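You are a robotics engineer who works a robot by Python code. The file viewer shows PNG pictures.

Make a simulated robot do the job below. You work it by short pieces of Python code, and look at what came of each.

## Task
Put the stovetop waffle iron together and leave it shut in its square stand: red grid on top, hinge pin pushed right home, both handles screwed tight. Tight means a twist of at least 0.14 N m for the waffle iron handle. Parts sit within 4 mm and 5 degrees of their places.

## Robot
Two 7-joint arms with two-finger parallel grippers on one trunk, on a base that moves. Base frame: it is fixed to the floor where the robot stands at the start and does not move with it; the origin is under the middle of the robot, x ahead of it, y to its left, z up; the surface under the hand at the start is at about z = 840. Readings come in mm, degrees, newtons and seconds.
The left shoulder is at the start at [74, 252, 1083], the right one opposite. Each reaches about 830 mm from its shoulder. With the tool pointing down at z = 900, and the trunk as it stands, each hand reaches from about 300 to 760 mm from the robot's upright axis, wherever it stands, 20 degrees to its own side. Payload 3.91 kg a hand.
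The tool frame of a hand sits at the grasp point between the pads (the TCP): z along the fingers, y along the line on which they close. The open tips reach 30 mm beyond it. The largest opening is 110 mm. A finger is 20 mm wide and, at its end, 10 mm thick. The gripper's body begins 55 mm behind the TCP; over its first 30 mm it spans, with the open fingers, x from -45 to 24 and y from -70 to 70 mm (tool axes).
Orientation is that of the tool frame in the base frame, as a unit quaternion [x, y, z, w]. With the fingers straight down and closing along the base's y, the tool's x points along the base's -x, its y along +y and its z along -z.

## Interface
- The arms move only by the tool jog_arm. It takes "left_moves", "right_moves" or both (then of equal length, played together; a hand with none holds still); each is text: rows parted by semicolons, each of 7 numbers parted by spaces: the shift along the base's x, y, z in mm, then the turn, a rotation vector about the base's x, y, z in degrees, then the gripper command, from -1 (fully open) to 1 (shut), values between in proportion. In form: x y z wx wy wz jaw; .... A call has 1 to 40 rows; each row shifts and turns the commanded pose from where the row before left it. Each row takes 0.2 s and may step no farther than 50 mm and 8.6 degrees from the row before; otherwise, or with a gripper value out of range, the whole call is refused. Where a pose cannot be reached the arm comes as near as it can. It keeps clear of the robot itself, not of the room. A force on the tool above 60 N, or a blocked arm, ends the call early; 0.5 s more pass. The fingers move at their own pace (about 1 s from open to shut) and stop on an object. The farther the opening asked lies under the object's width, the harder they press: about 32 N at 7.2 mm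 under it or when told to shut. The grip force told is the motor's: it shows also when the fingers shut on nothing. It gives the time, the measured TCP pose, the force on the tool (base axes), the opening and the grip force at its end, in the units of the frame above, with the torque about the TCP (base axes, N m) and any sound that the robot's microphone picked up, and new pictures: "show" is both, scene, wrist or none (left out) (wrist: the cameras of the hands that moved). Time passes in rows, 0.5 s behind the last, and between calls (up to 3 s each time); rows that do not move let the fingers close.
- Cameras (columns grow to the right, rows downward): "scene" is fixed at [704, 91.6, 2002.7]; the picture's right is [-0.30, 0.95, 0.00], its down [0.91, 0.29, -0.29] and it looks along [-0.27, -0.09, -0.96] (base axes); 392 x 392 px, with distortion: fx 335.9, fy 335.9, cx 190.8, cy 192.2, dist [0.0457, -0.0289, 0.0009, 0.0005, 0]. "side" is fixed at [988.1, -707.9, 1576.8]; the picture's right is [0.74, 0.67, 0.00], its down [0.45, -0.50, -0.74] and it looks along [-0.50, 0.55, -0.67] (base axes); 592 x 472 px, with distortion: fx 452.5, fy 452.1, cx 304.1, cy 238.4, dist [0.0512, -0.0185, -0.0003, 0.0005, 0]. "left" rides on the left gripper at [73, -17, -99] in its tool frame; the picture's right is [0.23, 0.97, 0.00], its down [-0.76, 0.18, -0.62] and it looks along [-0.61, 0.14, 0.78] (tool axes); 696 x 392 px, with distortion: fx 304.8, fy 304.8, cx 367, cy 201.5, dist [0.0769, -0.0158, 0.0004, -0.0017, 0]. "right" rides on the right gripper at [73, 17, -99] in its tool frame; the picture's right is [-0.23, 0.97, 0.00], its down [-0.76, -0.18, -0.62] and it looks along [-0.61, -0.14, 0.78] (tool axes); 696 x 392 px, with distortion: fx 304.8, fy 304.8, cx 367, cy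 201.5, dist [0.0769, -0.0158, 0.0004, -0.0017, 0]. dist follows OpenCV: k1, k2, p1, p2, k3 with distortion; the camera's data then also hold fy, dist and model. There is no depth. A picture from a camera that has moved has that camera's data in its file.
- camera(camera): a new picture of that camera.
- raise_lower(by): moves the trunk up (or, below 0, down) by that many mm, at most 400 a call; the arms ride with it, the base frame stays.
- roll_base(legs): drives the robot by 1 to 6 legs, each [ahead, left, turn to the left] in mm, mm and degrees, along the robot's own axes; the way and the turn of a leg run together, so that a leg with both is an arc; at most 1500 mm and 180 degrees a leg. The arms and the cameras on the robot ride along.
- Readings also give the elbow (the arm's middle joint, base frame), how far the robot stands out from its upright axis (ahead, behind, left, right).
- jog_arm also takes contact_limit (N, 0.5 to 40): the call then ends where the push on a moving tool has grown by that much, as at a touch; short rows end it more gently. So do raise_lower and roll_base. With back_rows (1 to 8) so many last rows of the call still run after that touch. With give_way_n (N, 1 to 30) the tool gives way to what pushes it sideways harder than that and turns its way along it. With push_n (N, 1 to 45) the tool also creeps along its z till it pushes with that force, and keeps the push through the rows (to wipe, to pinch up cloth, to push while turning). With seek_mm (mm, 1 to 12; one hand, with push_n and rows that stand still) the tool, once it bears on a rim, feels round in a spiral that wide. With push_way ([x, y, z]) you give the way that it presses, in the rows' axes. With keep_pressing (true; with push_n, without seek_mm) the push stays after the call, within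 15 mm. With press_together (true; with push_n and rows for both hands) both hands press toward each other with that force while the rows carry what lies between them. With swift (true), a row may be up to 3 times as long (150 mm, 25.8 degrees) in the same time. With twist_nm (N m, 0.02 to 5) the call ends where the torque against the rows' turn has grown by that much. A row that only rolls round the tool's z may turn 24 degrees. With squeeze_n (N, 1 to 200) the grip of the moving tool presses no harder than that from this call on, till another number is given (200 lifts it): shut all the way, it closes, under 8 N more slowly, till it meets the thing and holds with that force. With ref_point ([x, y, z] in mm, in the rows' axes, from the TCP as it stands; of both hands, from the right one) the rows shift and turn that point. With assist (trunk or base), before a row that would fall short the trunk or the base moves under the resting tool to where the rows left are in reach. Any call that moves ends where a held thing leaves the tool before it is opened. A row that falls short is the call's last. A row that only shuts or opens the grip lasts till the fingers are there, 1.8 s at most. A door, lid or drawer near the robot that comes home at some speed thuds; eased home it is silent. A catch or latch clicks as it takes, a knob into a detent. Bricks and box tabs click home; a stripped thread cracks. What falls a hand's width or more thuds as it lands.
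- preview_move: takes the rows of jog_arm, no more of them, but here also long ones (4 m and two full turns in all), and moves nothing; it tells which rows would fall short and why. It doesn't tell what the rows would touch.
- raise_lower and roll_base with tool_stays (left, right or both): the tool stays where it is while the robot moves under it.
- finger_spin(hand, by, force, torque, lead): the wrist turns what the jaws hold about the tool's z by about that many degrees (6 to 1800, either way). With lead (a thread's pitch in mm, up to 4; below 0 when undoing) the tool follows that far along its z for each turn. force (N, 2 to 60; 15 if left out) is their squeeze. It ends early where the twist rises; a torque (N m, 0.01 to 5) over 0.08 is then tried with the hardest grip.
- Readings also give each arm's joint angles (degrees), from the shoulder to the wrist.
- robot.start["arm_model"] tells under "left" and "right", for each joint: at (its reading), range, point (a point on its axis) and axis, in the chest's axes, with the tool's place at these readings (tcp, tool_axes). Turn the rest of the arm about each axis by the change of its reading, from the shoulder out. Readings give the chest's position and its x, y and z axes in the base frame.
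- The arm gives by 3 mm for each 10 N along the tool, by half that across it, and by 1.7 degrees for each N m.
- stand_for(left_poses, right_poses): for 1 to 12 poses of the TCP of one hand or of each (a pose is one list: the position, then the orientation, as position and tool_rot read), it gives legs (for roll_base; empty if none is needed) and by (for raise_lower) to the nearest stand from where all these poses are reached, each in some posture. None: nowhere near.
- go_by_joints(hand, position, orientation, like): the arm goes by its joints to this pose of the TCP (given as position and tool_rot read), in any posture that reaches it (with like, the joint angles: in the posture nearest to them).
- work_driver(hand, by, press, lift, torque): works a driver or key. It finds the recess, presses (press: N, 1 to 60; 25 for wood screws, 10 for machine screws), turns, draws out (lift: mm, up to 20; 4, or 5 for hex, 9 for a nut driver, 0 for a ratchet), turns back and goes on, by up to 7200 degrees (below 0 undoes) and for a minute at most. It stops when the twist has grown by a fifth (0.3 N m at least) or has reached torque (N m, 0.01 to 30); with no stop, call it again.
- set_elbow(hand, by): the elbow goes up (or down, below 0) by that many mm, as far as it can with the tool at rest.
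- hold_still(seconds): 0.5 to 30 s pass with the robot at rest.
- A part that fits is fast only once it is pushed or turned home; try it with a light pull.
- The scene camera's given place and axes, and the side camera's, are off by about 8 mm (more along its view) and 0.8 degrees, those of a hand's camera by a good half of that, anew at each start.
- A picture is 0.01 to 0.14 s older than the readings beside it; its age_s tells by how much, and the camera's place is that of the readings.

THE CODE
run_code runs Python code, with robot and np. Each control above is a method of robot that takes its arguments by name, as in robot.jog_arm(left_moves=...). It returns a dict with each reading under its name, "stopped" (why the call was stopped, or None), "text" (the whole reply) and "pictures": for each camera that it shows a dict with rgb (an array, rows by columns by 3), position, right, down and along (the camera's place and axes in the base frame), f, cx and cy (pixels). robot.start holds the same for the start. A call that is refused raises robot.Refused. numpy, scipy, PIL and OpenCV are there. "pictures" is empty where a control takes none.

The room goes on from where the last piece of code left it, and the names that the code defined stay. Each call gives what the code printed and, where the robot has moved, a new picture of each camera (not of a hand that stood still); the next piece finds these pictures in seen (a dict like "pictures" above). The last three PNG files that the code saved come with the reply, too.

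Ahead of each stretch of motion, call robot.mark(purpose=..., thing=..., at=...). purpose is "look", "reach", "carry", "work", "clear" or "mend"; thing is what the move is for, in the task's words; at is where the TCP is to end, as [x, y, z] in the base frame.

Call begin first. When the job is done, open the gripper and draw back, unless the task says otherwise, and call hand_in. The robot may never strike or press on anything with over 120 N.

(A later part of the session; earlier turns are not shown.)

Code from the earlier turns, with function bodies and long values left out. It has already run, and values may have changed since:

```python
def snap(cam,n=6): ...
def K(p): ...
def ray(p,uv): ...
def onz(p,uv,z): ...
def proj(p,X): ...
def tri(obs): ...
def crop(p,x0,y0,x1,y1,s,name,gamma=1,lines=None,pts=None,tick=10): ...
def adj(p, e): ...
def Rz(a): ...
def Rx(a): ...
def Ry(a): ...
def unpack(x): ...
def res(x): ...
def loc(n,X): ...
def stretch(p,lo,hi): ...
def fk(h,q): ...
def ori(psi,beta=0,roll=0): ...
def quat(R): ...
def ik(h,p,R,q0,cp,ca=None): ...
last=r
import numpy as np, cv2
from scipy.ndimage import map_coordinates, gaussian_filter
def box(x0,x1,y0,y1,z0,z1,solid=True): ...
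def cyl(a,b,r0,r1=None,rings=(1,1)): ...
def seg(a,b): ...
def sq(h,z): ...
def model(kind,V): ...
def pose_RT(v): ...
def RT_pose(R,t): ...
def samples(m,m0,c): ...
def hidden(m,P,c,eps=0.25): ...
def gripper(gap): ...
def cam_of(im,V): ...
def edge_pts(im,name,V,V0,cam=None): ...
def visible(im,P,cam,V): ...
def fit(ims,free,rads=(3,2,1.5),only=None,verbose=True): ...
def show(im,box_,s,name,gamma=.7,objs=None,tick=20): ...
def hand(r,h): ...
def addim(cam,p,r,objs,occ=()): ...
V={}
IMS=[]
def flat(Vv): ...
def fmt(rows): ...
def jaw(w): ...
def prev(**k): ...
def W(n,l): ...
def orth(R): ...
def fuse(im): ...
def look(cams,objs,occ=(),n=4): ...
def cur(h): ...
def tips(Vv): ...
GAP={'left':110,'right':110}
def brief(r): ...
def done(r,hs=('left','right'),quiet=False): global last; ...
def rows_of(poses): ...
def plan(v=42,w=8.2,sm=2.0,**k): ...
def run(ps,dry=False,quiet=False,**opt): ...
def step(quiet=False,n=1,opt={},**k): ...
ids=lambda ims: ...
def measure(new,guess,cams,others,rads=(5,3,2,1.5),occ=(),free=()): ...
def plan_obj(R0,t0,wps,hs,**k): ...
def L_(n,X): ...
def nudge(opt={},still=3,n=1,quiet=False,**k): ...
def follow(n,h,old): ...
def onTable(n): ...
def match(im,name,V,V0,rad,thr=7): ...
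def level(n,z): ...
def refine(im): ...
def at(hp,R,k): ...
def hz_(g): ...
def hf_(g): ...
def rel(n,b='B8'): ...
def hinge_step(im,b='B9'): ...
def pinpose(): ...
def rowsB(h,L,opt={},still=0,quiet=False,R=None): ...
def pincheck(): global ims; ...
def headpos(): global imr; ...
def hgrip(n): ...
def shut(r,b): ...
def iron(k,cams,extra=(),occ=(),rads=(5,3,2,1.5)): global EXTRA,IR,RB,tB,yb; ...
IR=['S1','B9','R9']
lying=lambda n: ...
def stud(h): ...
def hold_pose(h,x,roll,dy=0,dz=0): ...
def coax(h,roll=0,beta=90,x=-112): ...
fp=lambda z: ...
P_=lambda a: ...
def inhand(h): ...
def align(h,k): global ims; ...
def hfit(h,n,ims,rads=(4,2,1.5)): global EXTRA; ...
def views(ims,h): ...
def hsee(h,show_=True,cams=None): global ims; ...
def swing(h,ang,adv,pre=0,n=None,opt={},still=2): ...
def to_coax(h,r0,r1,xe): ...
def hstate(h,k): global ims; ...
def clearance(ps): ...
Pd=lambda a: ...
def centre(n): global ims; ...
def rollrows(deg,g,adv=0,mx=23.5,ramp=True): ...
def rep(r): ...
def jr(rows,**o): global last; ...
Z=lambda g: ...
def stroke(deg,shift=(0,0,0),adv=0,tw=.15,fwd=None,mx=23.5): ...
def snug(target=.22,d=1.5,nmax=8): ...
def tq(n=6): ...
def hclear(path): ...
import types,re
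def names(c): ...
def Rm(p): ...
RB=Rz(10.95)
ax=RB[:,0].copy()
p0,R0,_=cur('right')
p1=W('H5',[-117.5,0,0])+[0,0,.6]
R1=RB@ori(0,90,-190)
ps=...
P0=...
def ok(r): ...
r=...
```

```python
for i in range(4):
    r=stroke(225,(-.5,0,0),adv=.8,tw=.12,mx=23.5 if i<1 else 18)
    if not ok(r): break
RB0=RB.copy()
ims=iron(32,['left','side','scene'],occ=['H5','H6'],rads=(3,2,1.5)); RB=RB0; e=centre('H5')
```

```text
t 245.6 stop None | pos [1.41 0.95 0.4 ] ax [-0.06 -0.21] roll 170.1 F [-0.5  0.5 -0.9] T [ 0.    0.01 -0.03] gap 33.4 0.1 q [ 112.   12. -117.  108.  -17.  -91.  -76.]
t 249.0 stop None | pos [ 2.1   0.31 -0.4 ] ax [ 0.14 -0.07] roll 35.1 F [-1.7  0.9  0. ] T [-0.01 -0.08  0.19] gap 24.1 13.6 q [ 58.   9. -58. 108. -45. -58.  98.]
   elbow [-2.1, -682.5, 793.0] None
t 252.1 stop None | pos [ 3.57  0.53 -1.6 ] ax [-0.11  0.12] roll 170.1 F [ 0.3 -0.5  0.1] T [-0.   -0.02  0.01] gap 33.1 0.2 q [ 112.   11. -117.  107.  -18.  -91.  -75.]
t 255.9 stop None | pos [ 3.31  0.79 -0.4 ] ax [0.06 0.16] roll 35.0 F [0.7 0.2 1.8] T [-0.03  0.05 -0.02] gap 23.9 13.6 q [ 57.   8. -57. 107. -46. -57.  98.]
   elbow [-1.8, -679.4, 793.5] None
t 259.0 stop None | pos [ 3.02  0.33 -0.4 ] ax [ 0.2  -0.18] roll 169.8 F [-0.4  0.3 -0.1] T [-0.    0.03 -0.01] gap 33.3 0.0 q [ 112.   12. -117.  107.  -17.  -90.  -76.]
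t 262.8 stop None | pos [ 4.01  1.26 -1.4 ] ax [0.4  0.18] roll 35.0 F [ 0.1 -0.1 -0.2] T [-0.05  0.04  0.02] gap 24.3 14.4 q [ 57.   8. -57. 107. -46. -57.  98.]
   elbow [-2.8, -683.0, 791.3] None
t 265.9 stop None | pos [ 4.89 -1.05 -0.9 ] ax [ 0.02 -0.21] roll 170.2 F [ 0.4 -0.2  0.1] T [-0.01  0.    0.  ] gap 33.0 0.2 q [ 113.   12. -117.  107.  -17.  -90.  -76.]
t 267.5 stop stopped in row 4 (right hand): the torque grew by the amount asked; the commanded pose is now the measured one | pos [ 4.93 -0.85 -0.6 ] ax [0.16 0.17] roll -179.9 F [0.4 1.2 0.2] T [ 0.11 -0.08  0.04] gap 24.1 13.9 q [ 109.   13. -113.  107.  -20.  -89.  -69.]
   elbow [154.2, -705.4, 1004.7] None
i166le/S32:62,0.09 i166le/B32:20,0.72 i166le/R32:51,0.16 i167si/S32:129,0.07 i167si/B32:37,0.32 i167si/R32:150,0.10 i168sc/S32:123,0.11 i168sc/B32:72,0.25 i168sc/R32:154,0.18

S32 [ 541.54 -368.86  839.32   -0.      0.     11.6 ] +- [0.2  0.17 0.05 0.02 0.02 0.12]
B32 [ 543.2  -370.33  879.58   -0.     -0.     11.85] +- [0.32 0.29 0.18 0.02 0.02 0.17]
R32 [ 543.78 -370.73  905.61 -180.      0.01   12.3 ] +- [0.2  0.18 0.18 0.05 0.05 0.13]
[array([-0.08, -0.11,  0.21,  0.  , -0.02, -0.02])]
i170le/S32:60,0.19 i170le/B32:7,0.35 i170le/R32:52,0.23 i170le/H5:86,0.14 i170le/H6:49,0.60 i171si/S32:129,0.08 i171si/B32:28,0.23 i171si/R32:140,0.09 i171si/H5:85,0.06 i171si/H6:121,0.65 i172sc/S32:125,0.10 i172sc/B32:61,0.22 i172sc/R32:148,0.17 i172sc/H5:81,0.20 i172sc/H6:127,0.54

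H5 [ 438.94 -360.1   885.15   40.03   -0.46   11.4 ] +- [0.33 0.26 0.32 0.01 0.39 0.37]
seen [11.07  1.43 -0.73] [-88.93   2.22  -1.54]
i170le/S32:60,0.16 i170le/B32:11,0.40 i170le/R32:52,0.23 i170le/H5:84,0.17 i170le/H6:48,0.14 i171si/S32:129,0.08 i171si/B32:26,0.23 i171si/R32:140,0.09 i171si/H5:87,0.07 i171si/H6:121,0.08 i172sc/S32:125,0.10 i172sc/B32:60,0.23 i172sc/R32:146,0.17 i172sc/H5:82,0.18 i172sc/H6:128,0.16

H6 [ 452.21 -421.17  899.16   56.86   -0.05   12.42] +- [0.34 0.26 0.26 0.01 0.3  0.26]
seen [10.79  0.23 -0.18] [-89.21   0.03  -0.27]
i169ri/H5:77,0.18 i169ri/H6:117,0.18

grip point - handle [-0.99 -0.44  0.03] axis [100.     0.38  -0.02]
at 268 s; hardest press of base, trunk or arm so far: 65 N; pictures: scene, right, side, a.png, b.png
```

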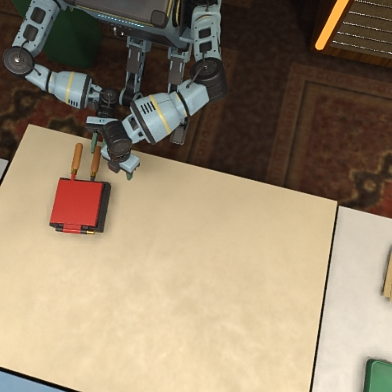

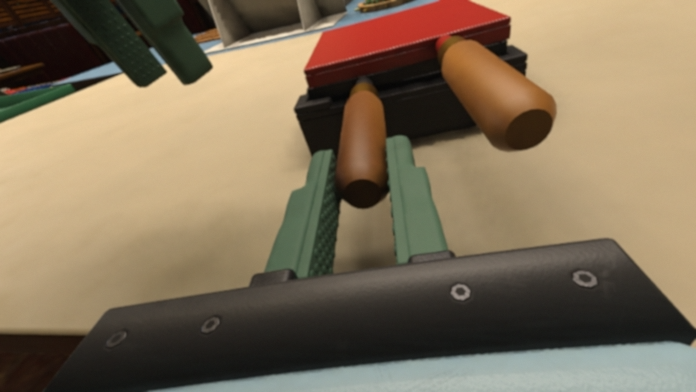

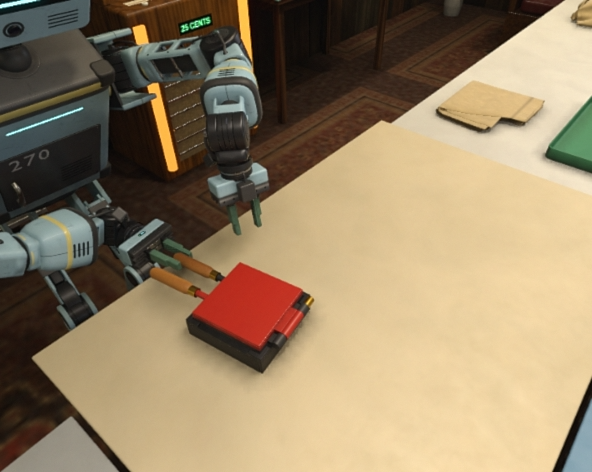

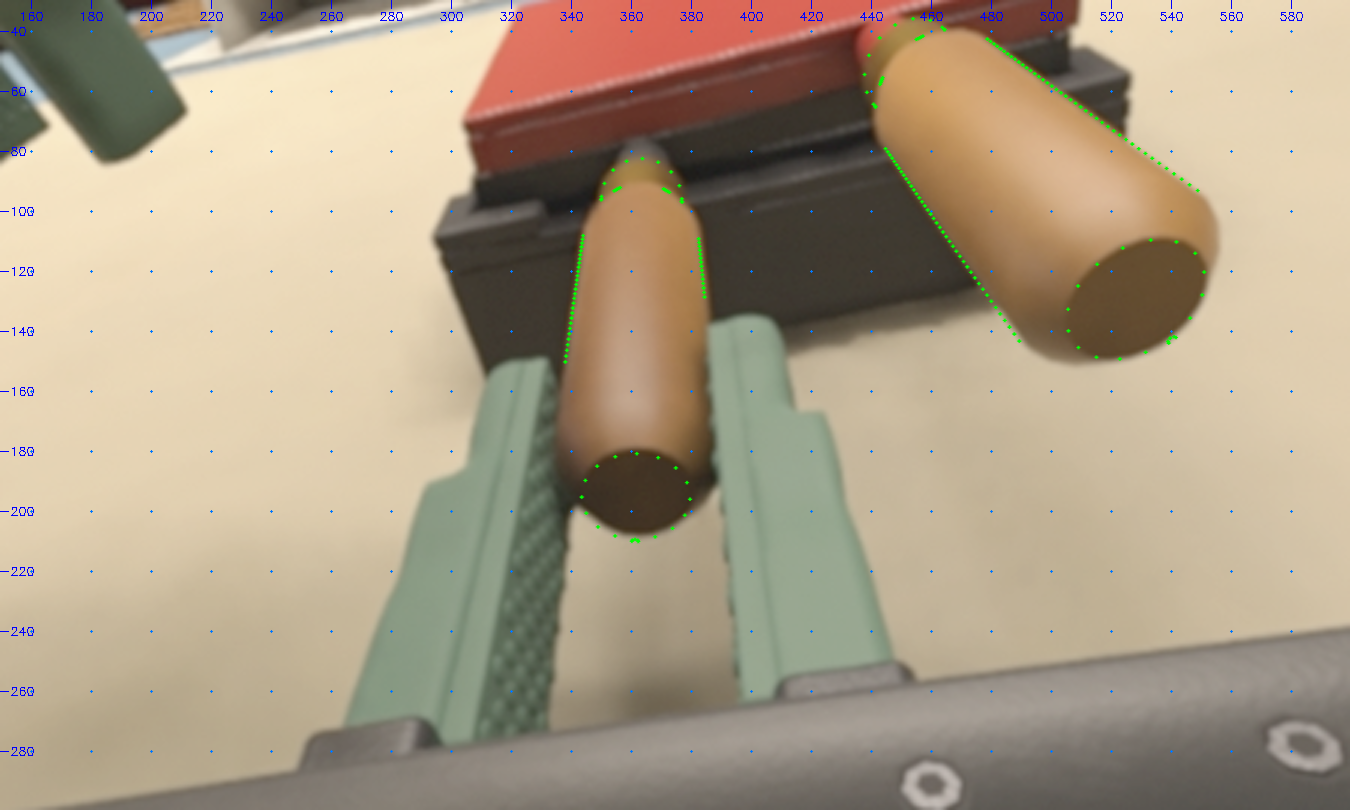

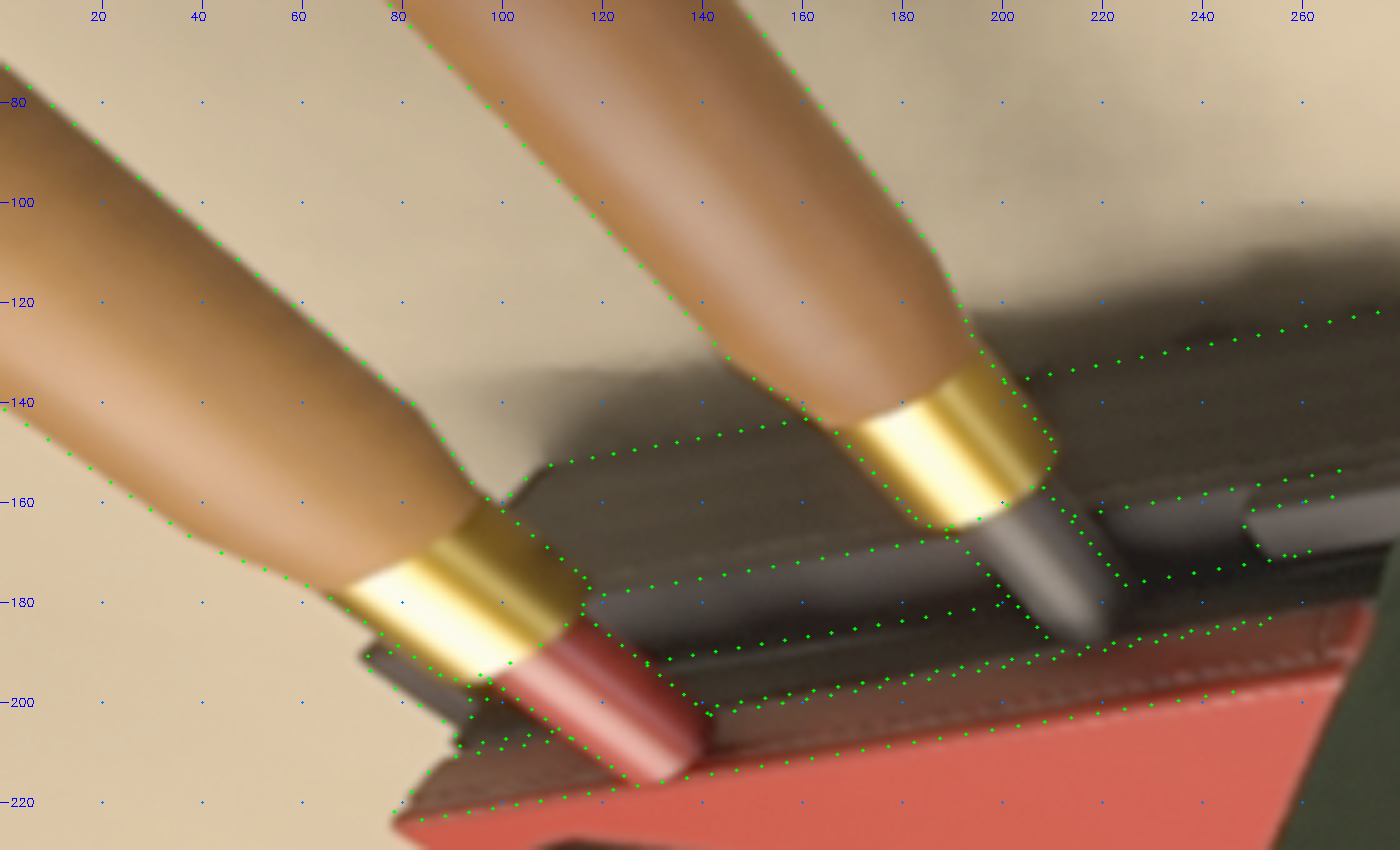

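```python
r=jr([np.r_[0,0,0,ax*.5,1]]+[np.r_[0,0,0.04,ax*1.3,1]]*10+[Z(1)],squeeze_n=29)
print([l for l in r['text'].split('\n') if 'sound' in l or 'crack' in l])
```

```text
t 270.7 stop None | pos [ 5.55  0.25 -0.1 ] ax [ 0.44 -0.34] roll -167.0 F [ 2.1  0.2 -2.2] T [-0.17  0.22  0.24] gap 23.6 31.6 q [ 107.   14. -110.  108.  -22.  -88.  -60.]
[]
at 271 s; hardest press of base, trunk or arm so far: 65 N; pictures: scene, right, side
```

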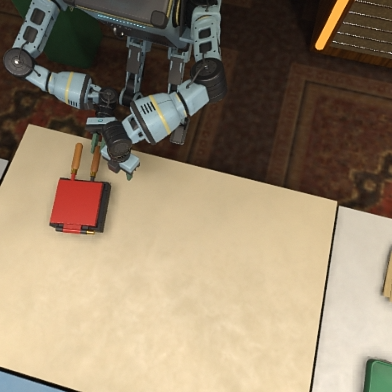

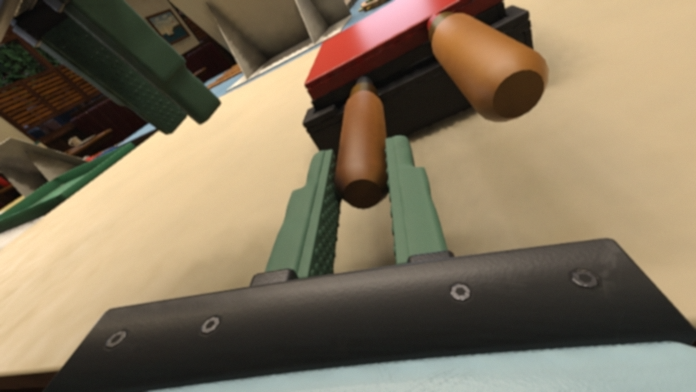

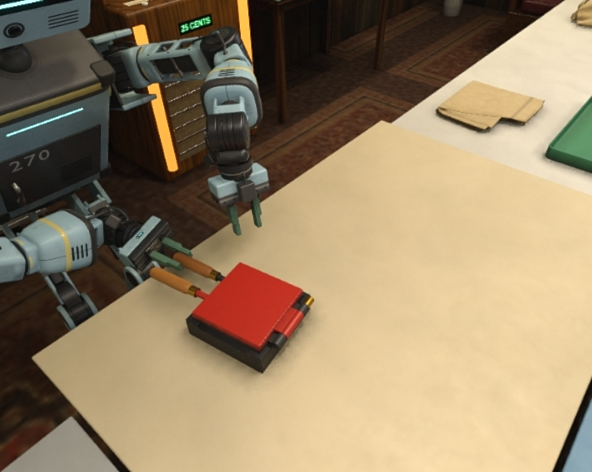

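```python
r=jr([np.r_[0,0,-.03,ax*1.3,1]]*8+[Z(1)])
def held(n=3):
    o=[]
    for i in range(n):
        r=robot.hold_still(seconds=.5); done(r,['right'],True); o.append((RB.T@np.array(r['right_torque']))[0])
    return np.round(o,3)
print(held(),[l for l in r['text'].split('\n') if 'sound' in l or 'crack' in l])
```

```text
t 273.0 stop None | pos [ 5.47  0.37 -0.6 ] ax [ 0.41 -0.05] roll -156.6 F [ 0.3  0.5 -0.1] T [-0.22 -0.04  0.06] gap 23.6 30.9 q [ 104.   15. -108.  107.  -24.  -86.  -51.]
[-0.23 -0.2  -0.23] []
at 275 s; hardest press of base, trunk or arm so far: 65 N; pictures: scene, right, side
```

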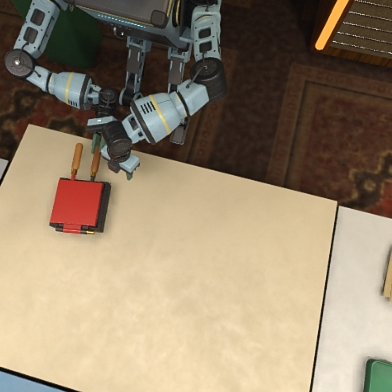

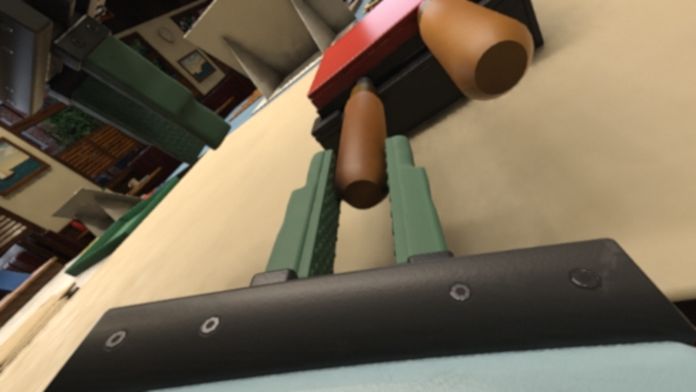

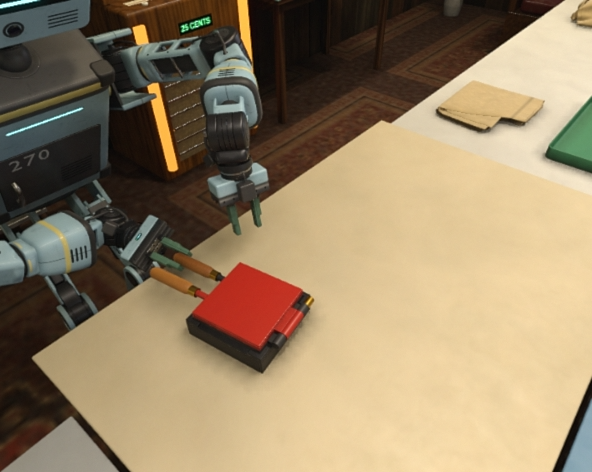

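```python
p0,R0,_=cur('right'); pe=p0-ax*70+np.array([0,-55,85])
robot.mark(purpose='clear',thing='black grid\'s handle',at=list(np.round(pe,1)))
r=jr([Z(jaw(38))],squeeze_n=200); GAP['right']=38
p0,R0,_=cur('right')
ps=plan(30,8.2,1.0,right=[(p0-ax*50,R0,38),(pe,RB@ori(0,90,-175),38)])
print(hclear(ps['right']),clearance(ps['right'])); run(ps,dry=True)
if hclear(ps['right']).min()>3.5: r=run(ps)
ims=iron(33,['left','side','scene','right'],occ=['H5','H6'],rads=(4,2,1.5))
for im,nm,w,s in((ims[1],'a.png',30,16),(ims[2],'b.png',24,20)):
    c=proj(cam_of(im,V),W(IR[1],[85,45,13])).astype(int); show(im,(c[0]-w,c[1]-w*2//3,c[0]+w,c[1]+w*2//3),s,nm,.7,tick=10)
```

```text
t 275.1 stop None | pos [ 5.51  0.56 -0.6 ] ax [0.49 0.  ] roll -156.2 F [ 0.4 -0.1  0.2] T [-0.02 -0.04 -0.01] gap 37.8 0.1 q [ 104.   15. -107.  107.  -24.  -86.  -51.]
[ 5.1  5.   9.8 24.9 32.7 42.1 60.6 71.2] [13. 21. 22. 35. 58. 75. 90. 99.]
7 rows: every row is in reach
t=277.0 stopped=None
 l p[ 403.4 -246.5  954.6] z[ 0.17 -0.05 -0.98] y[ 0.26  0.97 -0.  ] gap 38.0 grip 0.0 F[0.1, -0.7, 1.2] T[-0.02, 0.01, 0.01] q[ 139   25 -110   74  -77   75 -148]
 r p[ 254.5 -452.2  971.3] z[0.98 0.19 0.  ] y[ 0.18 -0.98 -0.09] gap 37.8 grip 0.0 F[-0.4, 0.9, 1.1] T[0.0, -0.02, -0.01] q[ 116   26 -110  134  -17 -100  -72]
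 right joints allow a turn about the tool's z of: [300.0, -150.0]
 hardest press of base, trunk or arm so far: 65 N
 stops so far: 1 chest[-182.4, -405.7, 1093.9]
i173le/S33:63,0.07 i173le/B33:14,0.49 i173le/R33:50,0.24 i174si/S33:128,0.07 i174si/B33:33,0.21 i174si/R33:157,0.10 i175sc/S33:123,0.11 i175sc/B33:69,0.24 i175sc/R33:154,0.18 i176ri/S33:51,0.11 i176ri/B33:37,0.17 i176ri/R33:142,0.19

S33 [ 541.58 -368.82  839.33   -0.      0.     11.63] +- [0.2  0.15 0.05 0.02 0.02 0.1 ]
B33 [ 543.24 -370.12  879.69   -0.     -0.     11.71] +- [0.32 0.28 0.17 0.02 0.02 0.17]
R33 [ 543.89 -370.72  905.74 -180.02    0.04   12.28] +- [0.19 0.16 0.17 0.05 0.04 0.11]
[array([ 0.18,  0.08,  0.24,  0.03, -0.1 , -0.01]), array([ 0.36,  0.68, -0.2 ,  0.14, -0.1 , -0.06])]
at 277 s; hardest press of base, trunk or arm so far: 65 N; pictures: scene, right, side, a.png, b.png
```

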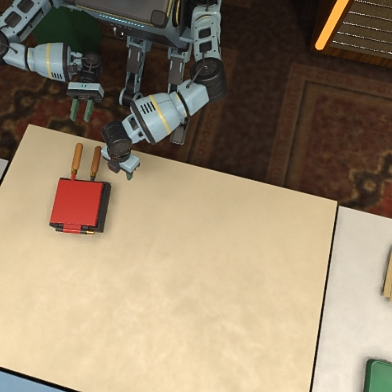

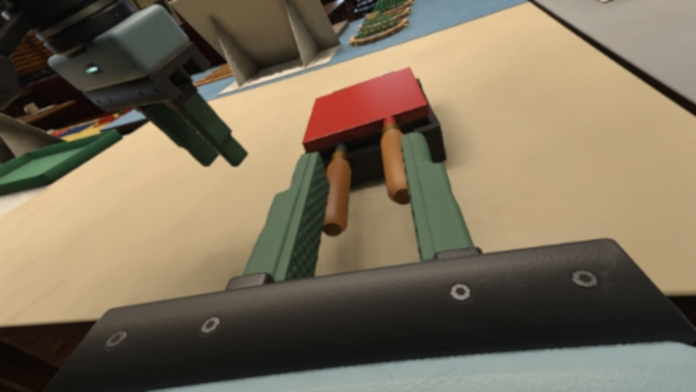

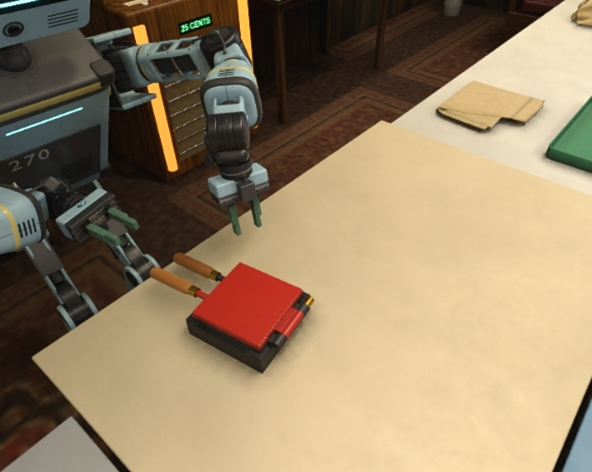

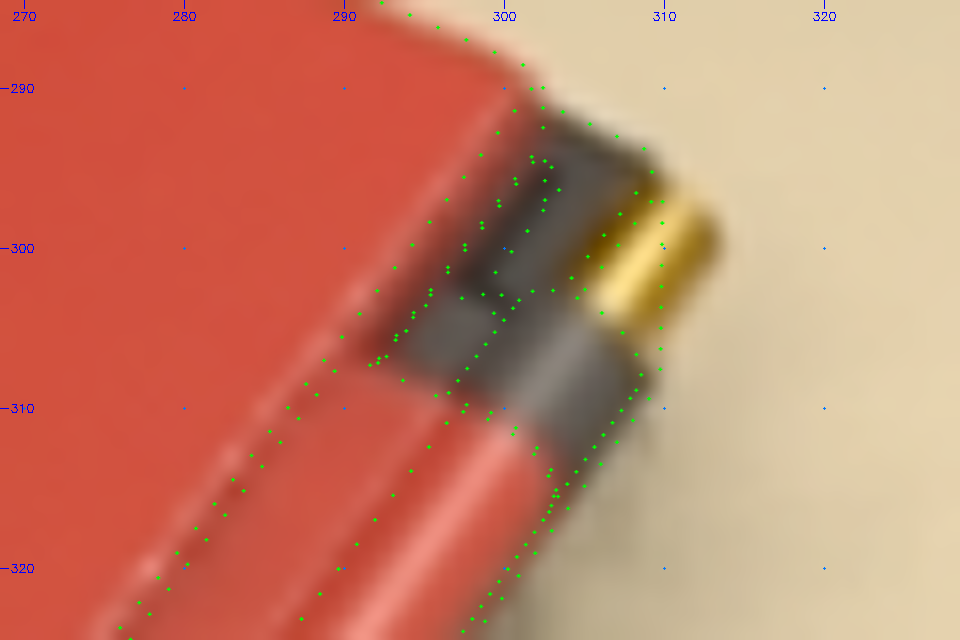

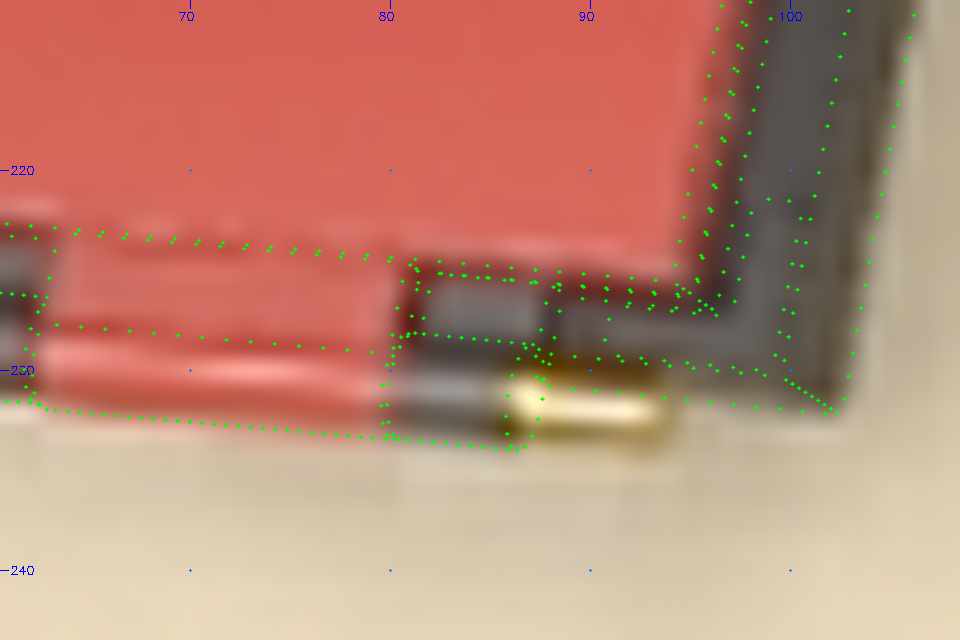

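```python
ims=look(['side','scene','left','right'],IR+['H5','H6'],n=6)
hfit('left','H5',ims[:3]); hfit('right','H6',ims[:3])
import matplotlib; matplotlib.use('Agg')
def prof(im,Bn):
    cam=cam_of(im,V); c=L_(Bn,cam['position']); d=np.array([c[0]-94,0,c[2]-13]); a0=np.arctan2(d[2],d[0]); ys=np.arange(40,82,2.); f=im['p']['rgb'].astype(float); o=[]
    for da in(-.6,0,.6):
        q=proj(cam,np.array([W(Bn,np.array([94,y,13])+7.5*np.array([np.cos(a0+da),0,np.sin(a0+da)])) for y in ys]))
        o.append([map_coordinates(g,[q[:,1],q[:,0]],order=3) for g in(f[...,0]-f[...,2],f.mean(2))])
    return ys,np.mean(o,0)
for im in ims[:2]:
    ys,o=prof(im,IR[1]); print(im['cam']); print(ys.astype(int)); print(o[0].astype(int)); print(o[1].astype(int))
print('black in stand',L_(IR[0],V[IR[1]][:3]),'red in black',L_(IR[1],V[IR[2]][:3]))
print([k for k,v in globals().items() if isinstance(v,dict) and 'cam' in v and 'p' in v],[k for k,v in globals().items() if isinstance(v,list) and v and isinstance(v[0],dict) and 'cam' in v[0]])
```

```text
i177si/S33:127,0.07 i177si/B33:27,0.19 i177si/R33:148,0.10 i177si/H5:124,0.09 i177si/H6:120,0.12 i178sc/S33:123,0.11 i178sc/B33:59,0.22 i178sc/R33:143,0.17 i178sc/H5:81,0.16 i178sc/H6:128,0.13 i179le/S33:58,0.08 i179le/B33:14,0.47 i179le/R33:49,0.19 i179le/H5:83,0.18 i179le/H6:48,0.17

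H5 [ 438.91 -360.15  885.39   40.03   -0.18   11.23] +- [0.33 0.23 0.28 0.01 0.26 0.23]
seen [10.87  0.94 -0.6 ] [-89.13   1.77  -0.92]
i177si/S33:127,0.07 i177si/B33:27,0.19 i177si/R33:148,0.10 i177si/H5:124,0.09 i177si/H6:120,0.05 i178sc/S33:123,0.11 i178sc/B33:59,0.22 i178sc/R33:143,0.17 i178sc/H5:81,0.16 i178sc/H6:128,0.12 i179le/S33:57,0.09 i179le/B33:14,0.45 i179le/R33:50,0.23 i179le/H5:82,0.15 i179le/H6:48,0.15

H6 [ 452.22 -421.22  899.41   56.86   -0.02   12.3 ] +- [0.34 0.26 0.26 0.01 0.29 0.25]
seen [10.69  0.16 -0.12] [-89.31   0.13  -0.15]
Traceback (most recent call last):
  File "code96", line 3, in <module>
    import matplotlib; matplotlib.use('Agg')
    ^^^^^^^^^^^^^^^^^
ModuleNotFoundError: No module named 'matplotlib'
at 277 s; hardest press of base, trunk or arm so far: 65 N; pictures: none, as the robot has not moved
```

```python
def prof(im,Bn):
    cam=cam_of(im,V); c=L_(Bn,cam['position']); d=np.array([c[0]-94,0,c[2]-13]); a0=np.arctan2(d[2],d[0]); ys=np.arange(40,82,2.); f=im['p']['rgb'].astype(float); o=[]
    for da in(-.6,0,.6):
        q=proj(cam,np.array([W(Bn,np.array([94,y,13])+7.5*np.array([np.cos(a0+da),0,np.sin(a0+da)])) for y in ys]))
        o.append([map_coordinates(g,[q[:,1],q[:,0]],order=3) for g in(f[...,0]-f[...,2],f.mean(2))])
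    return ys,np.mean(o,0)
for im in ims[:2]:
    ys,o=prof(im,IR[1]); print(im['cam']); print(ys.astype(int)); print(o[0].astype(int)); print(o[1].astype(int))
print('black in stand',L_(IR[0],V[IR[1]][:3]),'red in black',L_(IR[1],V[IR[2]][:3]))
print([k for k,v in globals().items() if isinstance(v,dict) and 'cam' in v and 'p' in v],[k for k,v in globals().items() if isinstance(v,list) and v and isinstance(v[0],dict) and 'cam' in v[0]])
from PIL import Image
Image.fromarray(np.clip(ims[0]['p']['rgb'],0,255).astype(np.uint8)).crop((140,240,330,380)).resize((1330,980),Image.BICUBIC).save('a.png')
Image.fromarray(np.clip(robot.start['pictures']['scene']['rgb'],0,255).astype(np.uint8)).resize((784,784),Image.BICUBIC).save('b.png')
Image.fromarray(np.clip(ims[1]['p']['rgb'],0,255).astype(np.uint8)).resize((784,784),Image.BICUBIC).save('c.png')
```

```text
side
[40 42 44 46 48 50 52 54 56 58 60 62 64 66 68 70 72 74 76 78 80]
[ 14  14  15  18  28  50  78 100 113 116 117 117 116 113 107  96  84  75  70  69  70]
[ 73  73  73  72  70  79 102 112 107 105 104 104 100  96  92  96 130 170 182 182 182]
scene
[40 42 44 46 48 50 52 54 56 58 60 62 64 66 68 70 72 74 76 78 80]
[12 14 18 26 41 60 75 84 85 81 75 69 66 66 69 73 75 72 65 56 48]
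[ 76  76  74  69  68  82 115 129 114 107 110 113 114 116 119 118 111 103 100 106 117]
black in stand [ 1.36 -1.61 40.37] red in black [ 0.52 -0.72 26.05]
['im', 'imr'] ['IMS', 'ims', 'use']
at 277 s; hardest press of base, trunk or arm so far: 65 N; pictures: a.png, b.png, c.png
```

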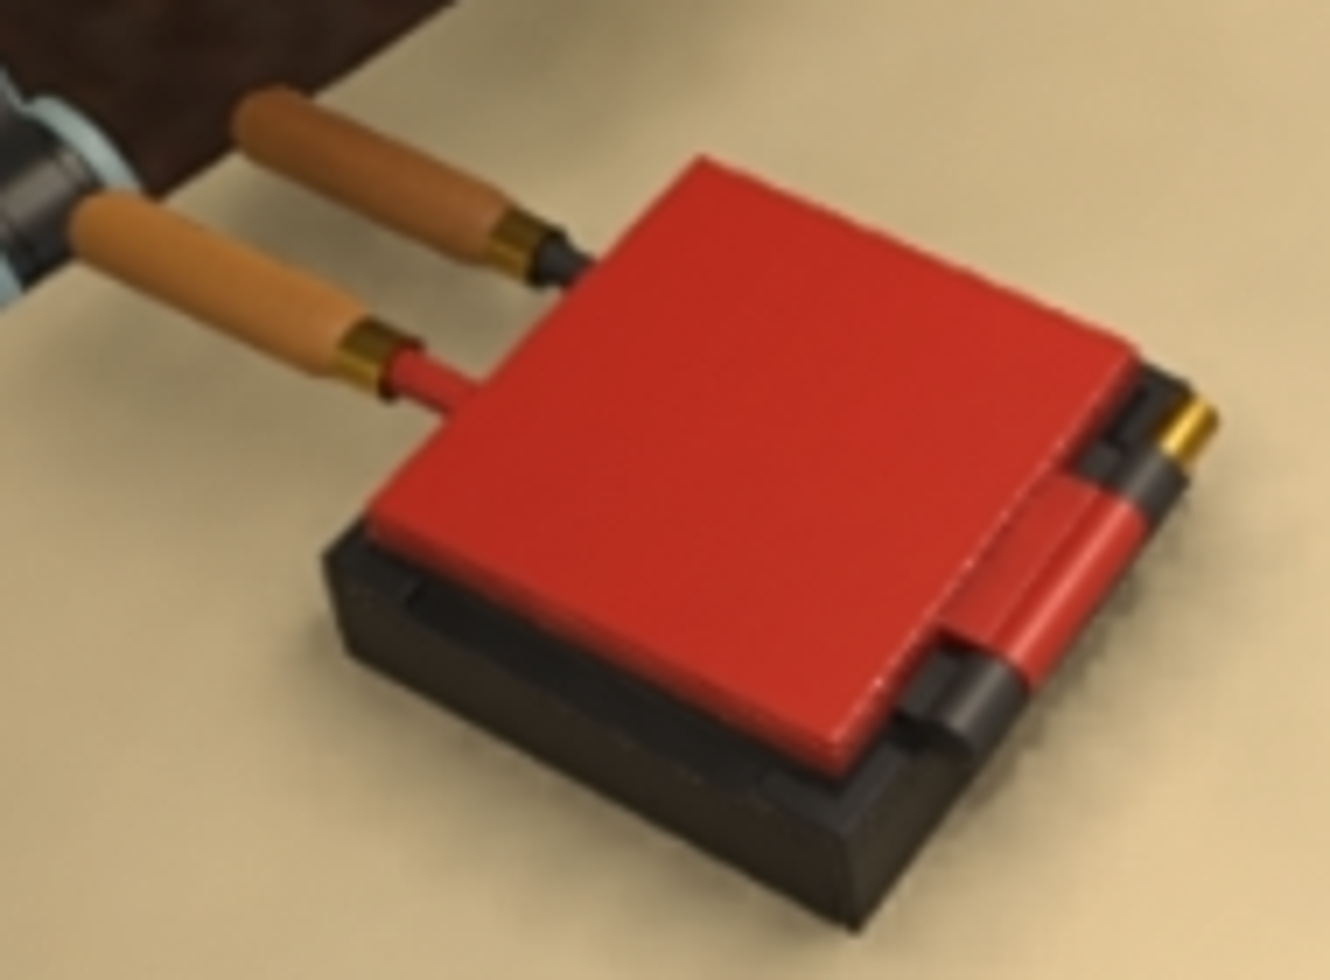

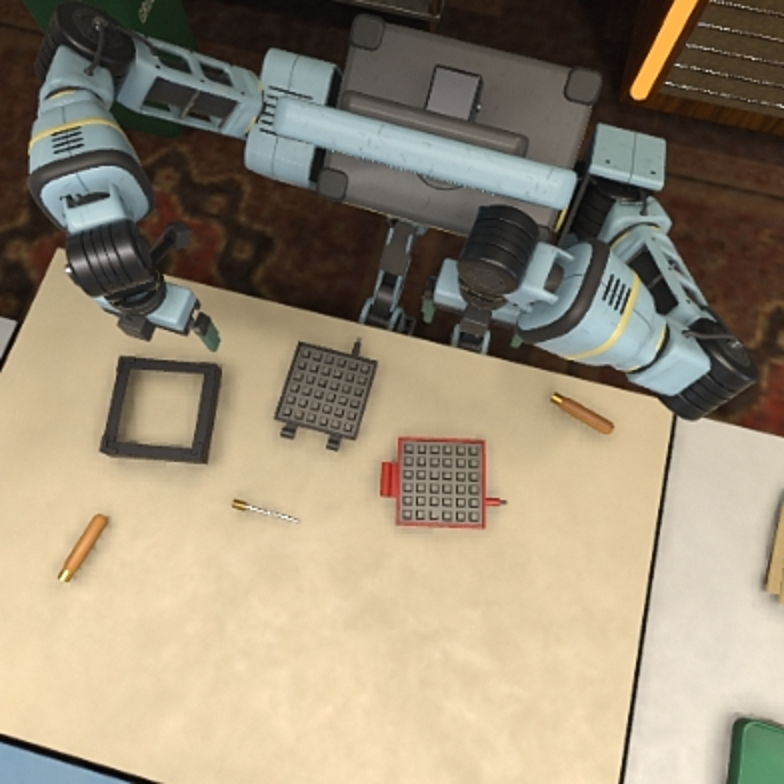

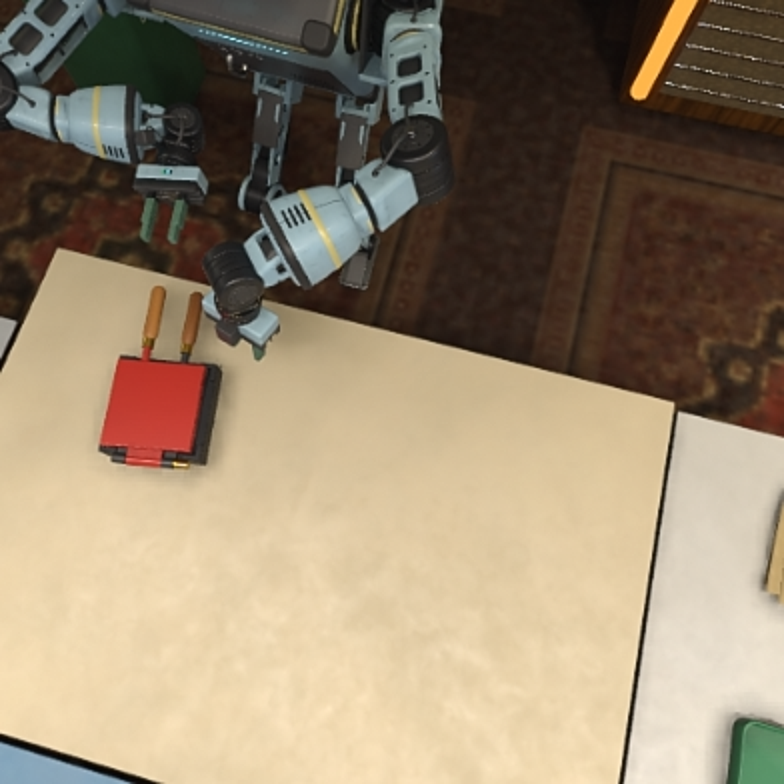

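```python
def pinm(im,Bn):
    cam=cam_of(im,V); c=L_(Bn,cam['position']); a0=np.arctan2(c[2]-13,c[0]-94); f=im['p']['rgb'].astype(float)
    def edge(y0,y1,g,rad,das=(-.6,-.3,0,.3,.6)):
        ys=np.arange(y0,y1,.05); I=np.mean([map_coordinates(g,proj(cam,np.array([W(Bn,np.array([94,y,13])+rad*np.array([np.cos(a0+da),0,np.sin(a0+da)])) for y in ys]))[:,::-1].T,order=3) for da in das],0)
        d=np.gradient(I); d*=np.sign(d[np.abs(d).argmax()]); w=np.maximum(d-.5*d.max(),0); return (ys*w).sum()/w.sum()
    L=f.mean(2); return edge(66,79,L,7.5),edge(44,57,f[...,0]-f[...,2],7.5),edge(45,56,L,7.5),edge(22,38,f[...,0]-f[...,1],10)
for im in IMS:
    b=[o for o in im['objs'] if re.fullmatch(r'B\d+',o)]
    if im['cam']=='side' and b and int(b[0][1:])>=9:
        try: m=pinm(im,b[0]); print(im['id'],b[0],np.round(m,1),'out-in %.1f %.1f'%(m[0]-m[1],m[0]-m[2]))
        except Exception as ex: print(im['id'],ex)
```

```text
i56si B9 [77.  50.  54.1 28.4] out-in 27.0 22.9
i67si B9 [70.8 54.1 54.9 28.5] out-in 16.7 15.9
i70si B9 [72.2 52.8 50.4 28.4] out-in 19.4 21.8
i73si B9 [76.7 52.  50.5 28.4] out-in 24.7 26.2
i81si B20 [78.7 50.8 50.7 28.4] out-in 27.9 28.0
i90si B21 [72.  51.2 51.3 28.8] out-in 20.7 20.7
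i94si B21 [71.9 51.4 51.3 28.8] out-in 20.5 20.7
i98si B21 [72.  51.3 51.3 28.9] out-in 20.7 20.7
i102si B21 [72.3 52.1 52.1 29.3] out-in 20.3 20.2
i106si B22 [71.8 51.3 51.3 28.9] out-in 20.5 20.5
i110si B22 [71.7 51.3 51.3 28.9] out-in 20.4 20.4
i113si B23 [72.  51.6 51.6 29. ] out-in 20.4 20.4
i117si B24 [72.  51.7 51.7 29. ] out-in 20.3 20.3
i121si B24 [72.1 51.7 51.7 29. ] out-in 20.4 20.3
i125si B24 [72.4 51.8 51.7 28.7] out-in 20.6 20.7
i128si B25 [72.7 51.8 51.7 28.5] out-in 20.9 21.0
i132si B25 [72.8 51.9 51.7 28.5] out-in 20.9 21.0
i136si B25 [72.7 51.9 51.8 28.5] out-in 20.8 21.0
i140si B25 [72.8 51.8 51.8 28.9] out-in 21.0 21.1
i143si B26 [72.3 51.3 51.4 28.9] out-in 21.0 20.9
i146si B27 [72.3 51.2 51.2 29.3] out-in 21.2 21.2
i149si B28 [72.3 51.2 51.1 29.3] out-in 21.1 21.2
i152si B29 [72.6 51.2 51.2 29.6] out-in 21.4 21.4
i156si B31 [72.2 51.3 51.2 29.4] out-in 21.0 21.1
i160si B31 [72.3 51.2 51.2 29.4] out-in 21.1 21.1
i164si B31 [72.3 51.2 51.2 29.4] out-in 21.1 21.1
i167si B32 [72.3 51.2 51.1 29.4] out-in 21.1 21.2
i171si B32 [72.3 51.2 51.1 29.4] out-in 21.1 21.2
i174si B33 [72.1 51.  51.  29.2] out-in 21.1 21.1
i177si B33 [72.1 51.1 51.  29.3] out-in 21.0 21.0
at 277 s; hardest press of base, trunk or arm so far: 65 N; pictures: none, as the robot has not moved
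```

```python
pl,Rl,_=cur('left'); pe=pl+np.array([-45,100,70])
ps=plan(35,8.2,1.5,left=[(pe,Rl,38)]); run(ps,dry=True)
robot.mark(purpose='clear',thing='waffle iron',at=list(np.round(pe,1)))
r=run(ps)
ims=iron(34,['side','scene','right'],occ=['H5','H6'],rads=(3,2,1.5)); print(np.round(pinm(ims[0],IR[1]),1))
print('black in stand',L_(IR[0],V[IR[1]][:3]),'red in black',L_(IR[1],V[IR[2]][:3]))
```

```text
6 rows: every row is in reach
t=278.7 stopped=None
 l p[ 358.3 -146.5 1024.6] z[ 0.17 -0.05 -0.98] y[ 0.26  0.97 -0.  ] gap 38.0 grip 0.2 F[-0.6, -0.2, -0.4] T[-0.04, -0.01, -0.01] q[ 148   41 -109   86  -75   82 -153]
 r p[ 254.4 -452.2  971.2] z[0.98 0.18 0.  ] y[ 0.18 -0.98 -0.09] gap 37.8 grip 0.1 F[0.3, 0.4, -0.5] T[-0.05, -0.02, 0.01] q[ 116   26 -110  134  -16 -100  -72]
 left joints allow a turn about the tool's z of: [20.0, -330.0]
 hardest press of base, trunk or arm so far: 65 N
 stops so far: 1 chest[-182.3, -405.8, 1092.9]
i181si/S34:129,0.07 i181si/B34:34,0.35 i181si/R34:148,0.09 i182sc/S34:123,0.11 i182sc/B34:71,0.31 i182sc/R34:152,0.18 i183ri/S34:54,0.08 i183ri/B34:35,0.12 i183ri/R34:144,0.21

S34 [ 541.6  -368.82  839.33   -0.      0.     11.6 ] +- [0.21 0.16 0.05 0.02 0.02 0.12]
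B34 [ 543.4  -370.43  879.72   -0.     -0.     11.84] +- [0.37 0.33 0.21 0.02 0.02 0.19]
R34 [ 543.99 -370.63  905.75 -180.01    0.04   12.28] +- [0.23 0.17 0.2  0.05 0.05 0.13]
[array([ 0.33,  0.74, -0.18,  0.17, -0.08, -0.05])]
[72.2 51.2 51.1 29.3]
black in stand [ 1.43 -1.94 40.39] red in black [ 0.54 -0.32 26.03]
at 279 s; hardest press of base, trunk or arm so far: 65 N; pictures: scene, left, side
```

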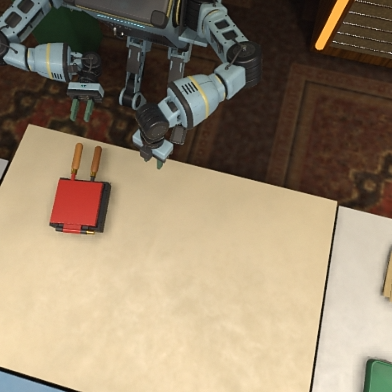

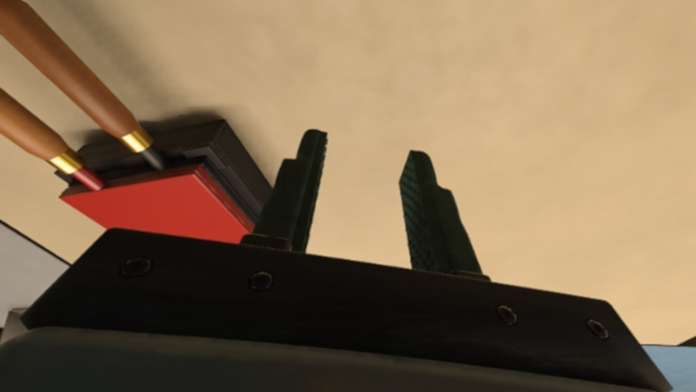

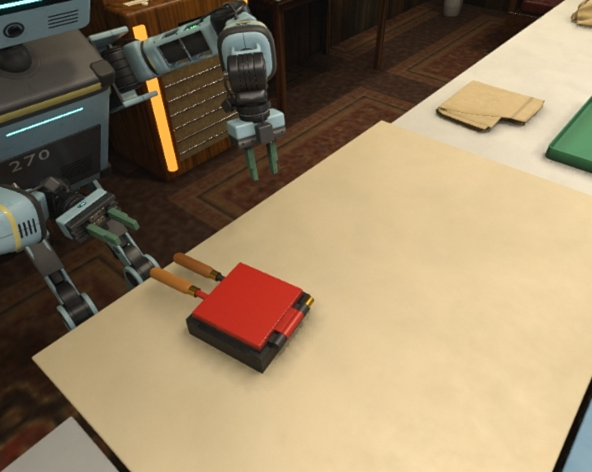

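Request:
hand_in()

```text
Handed in.
```

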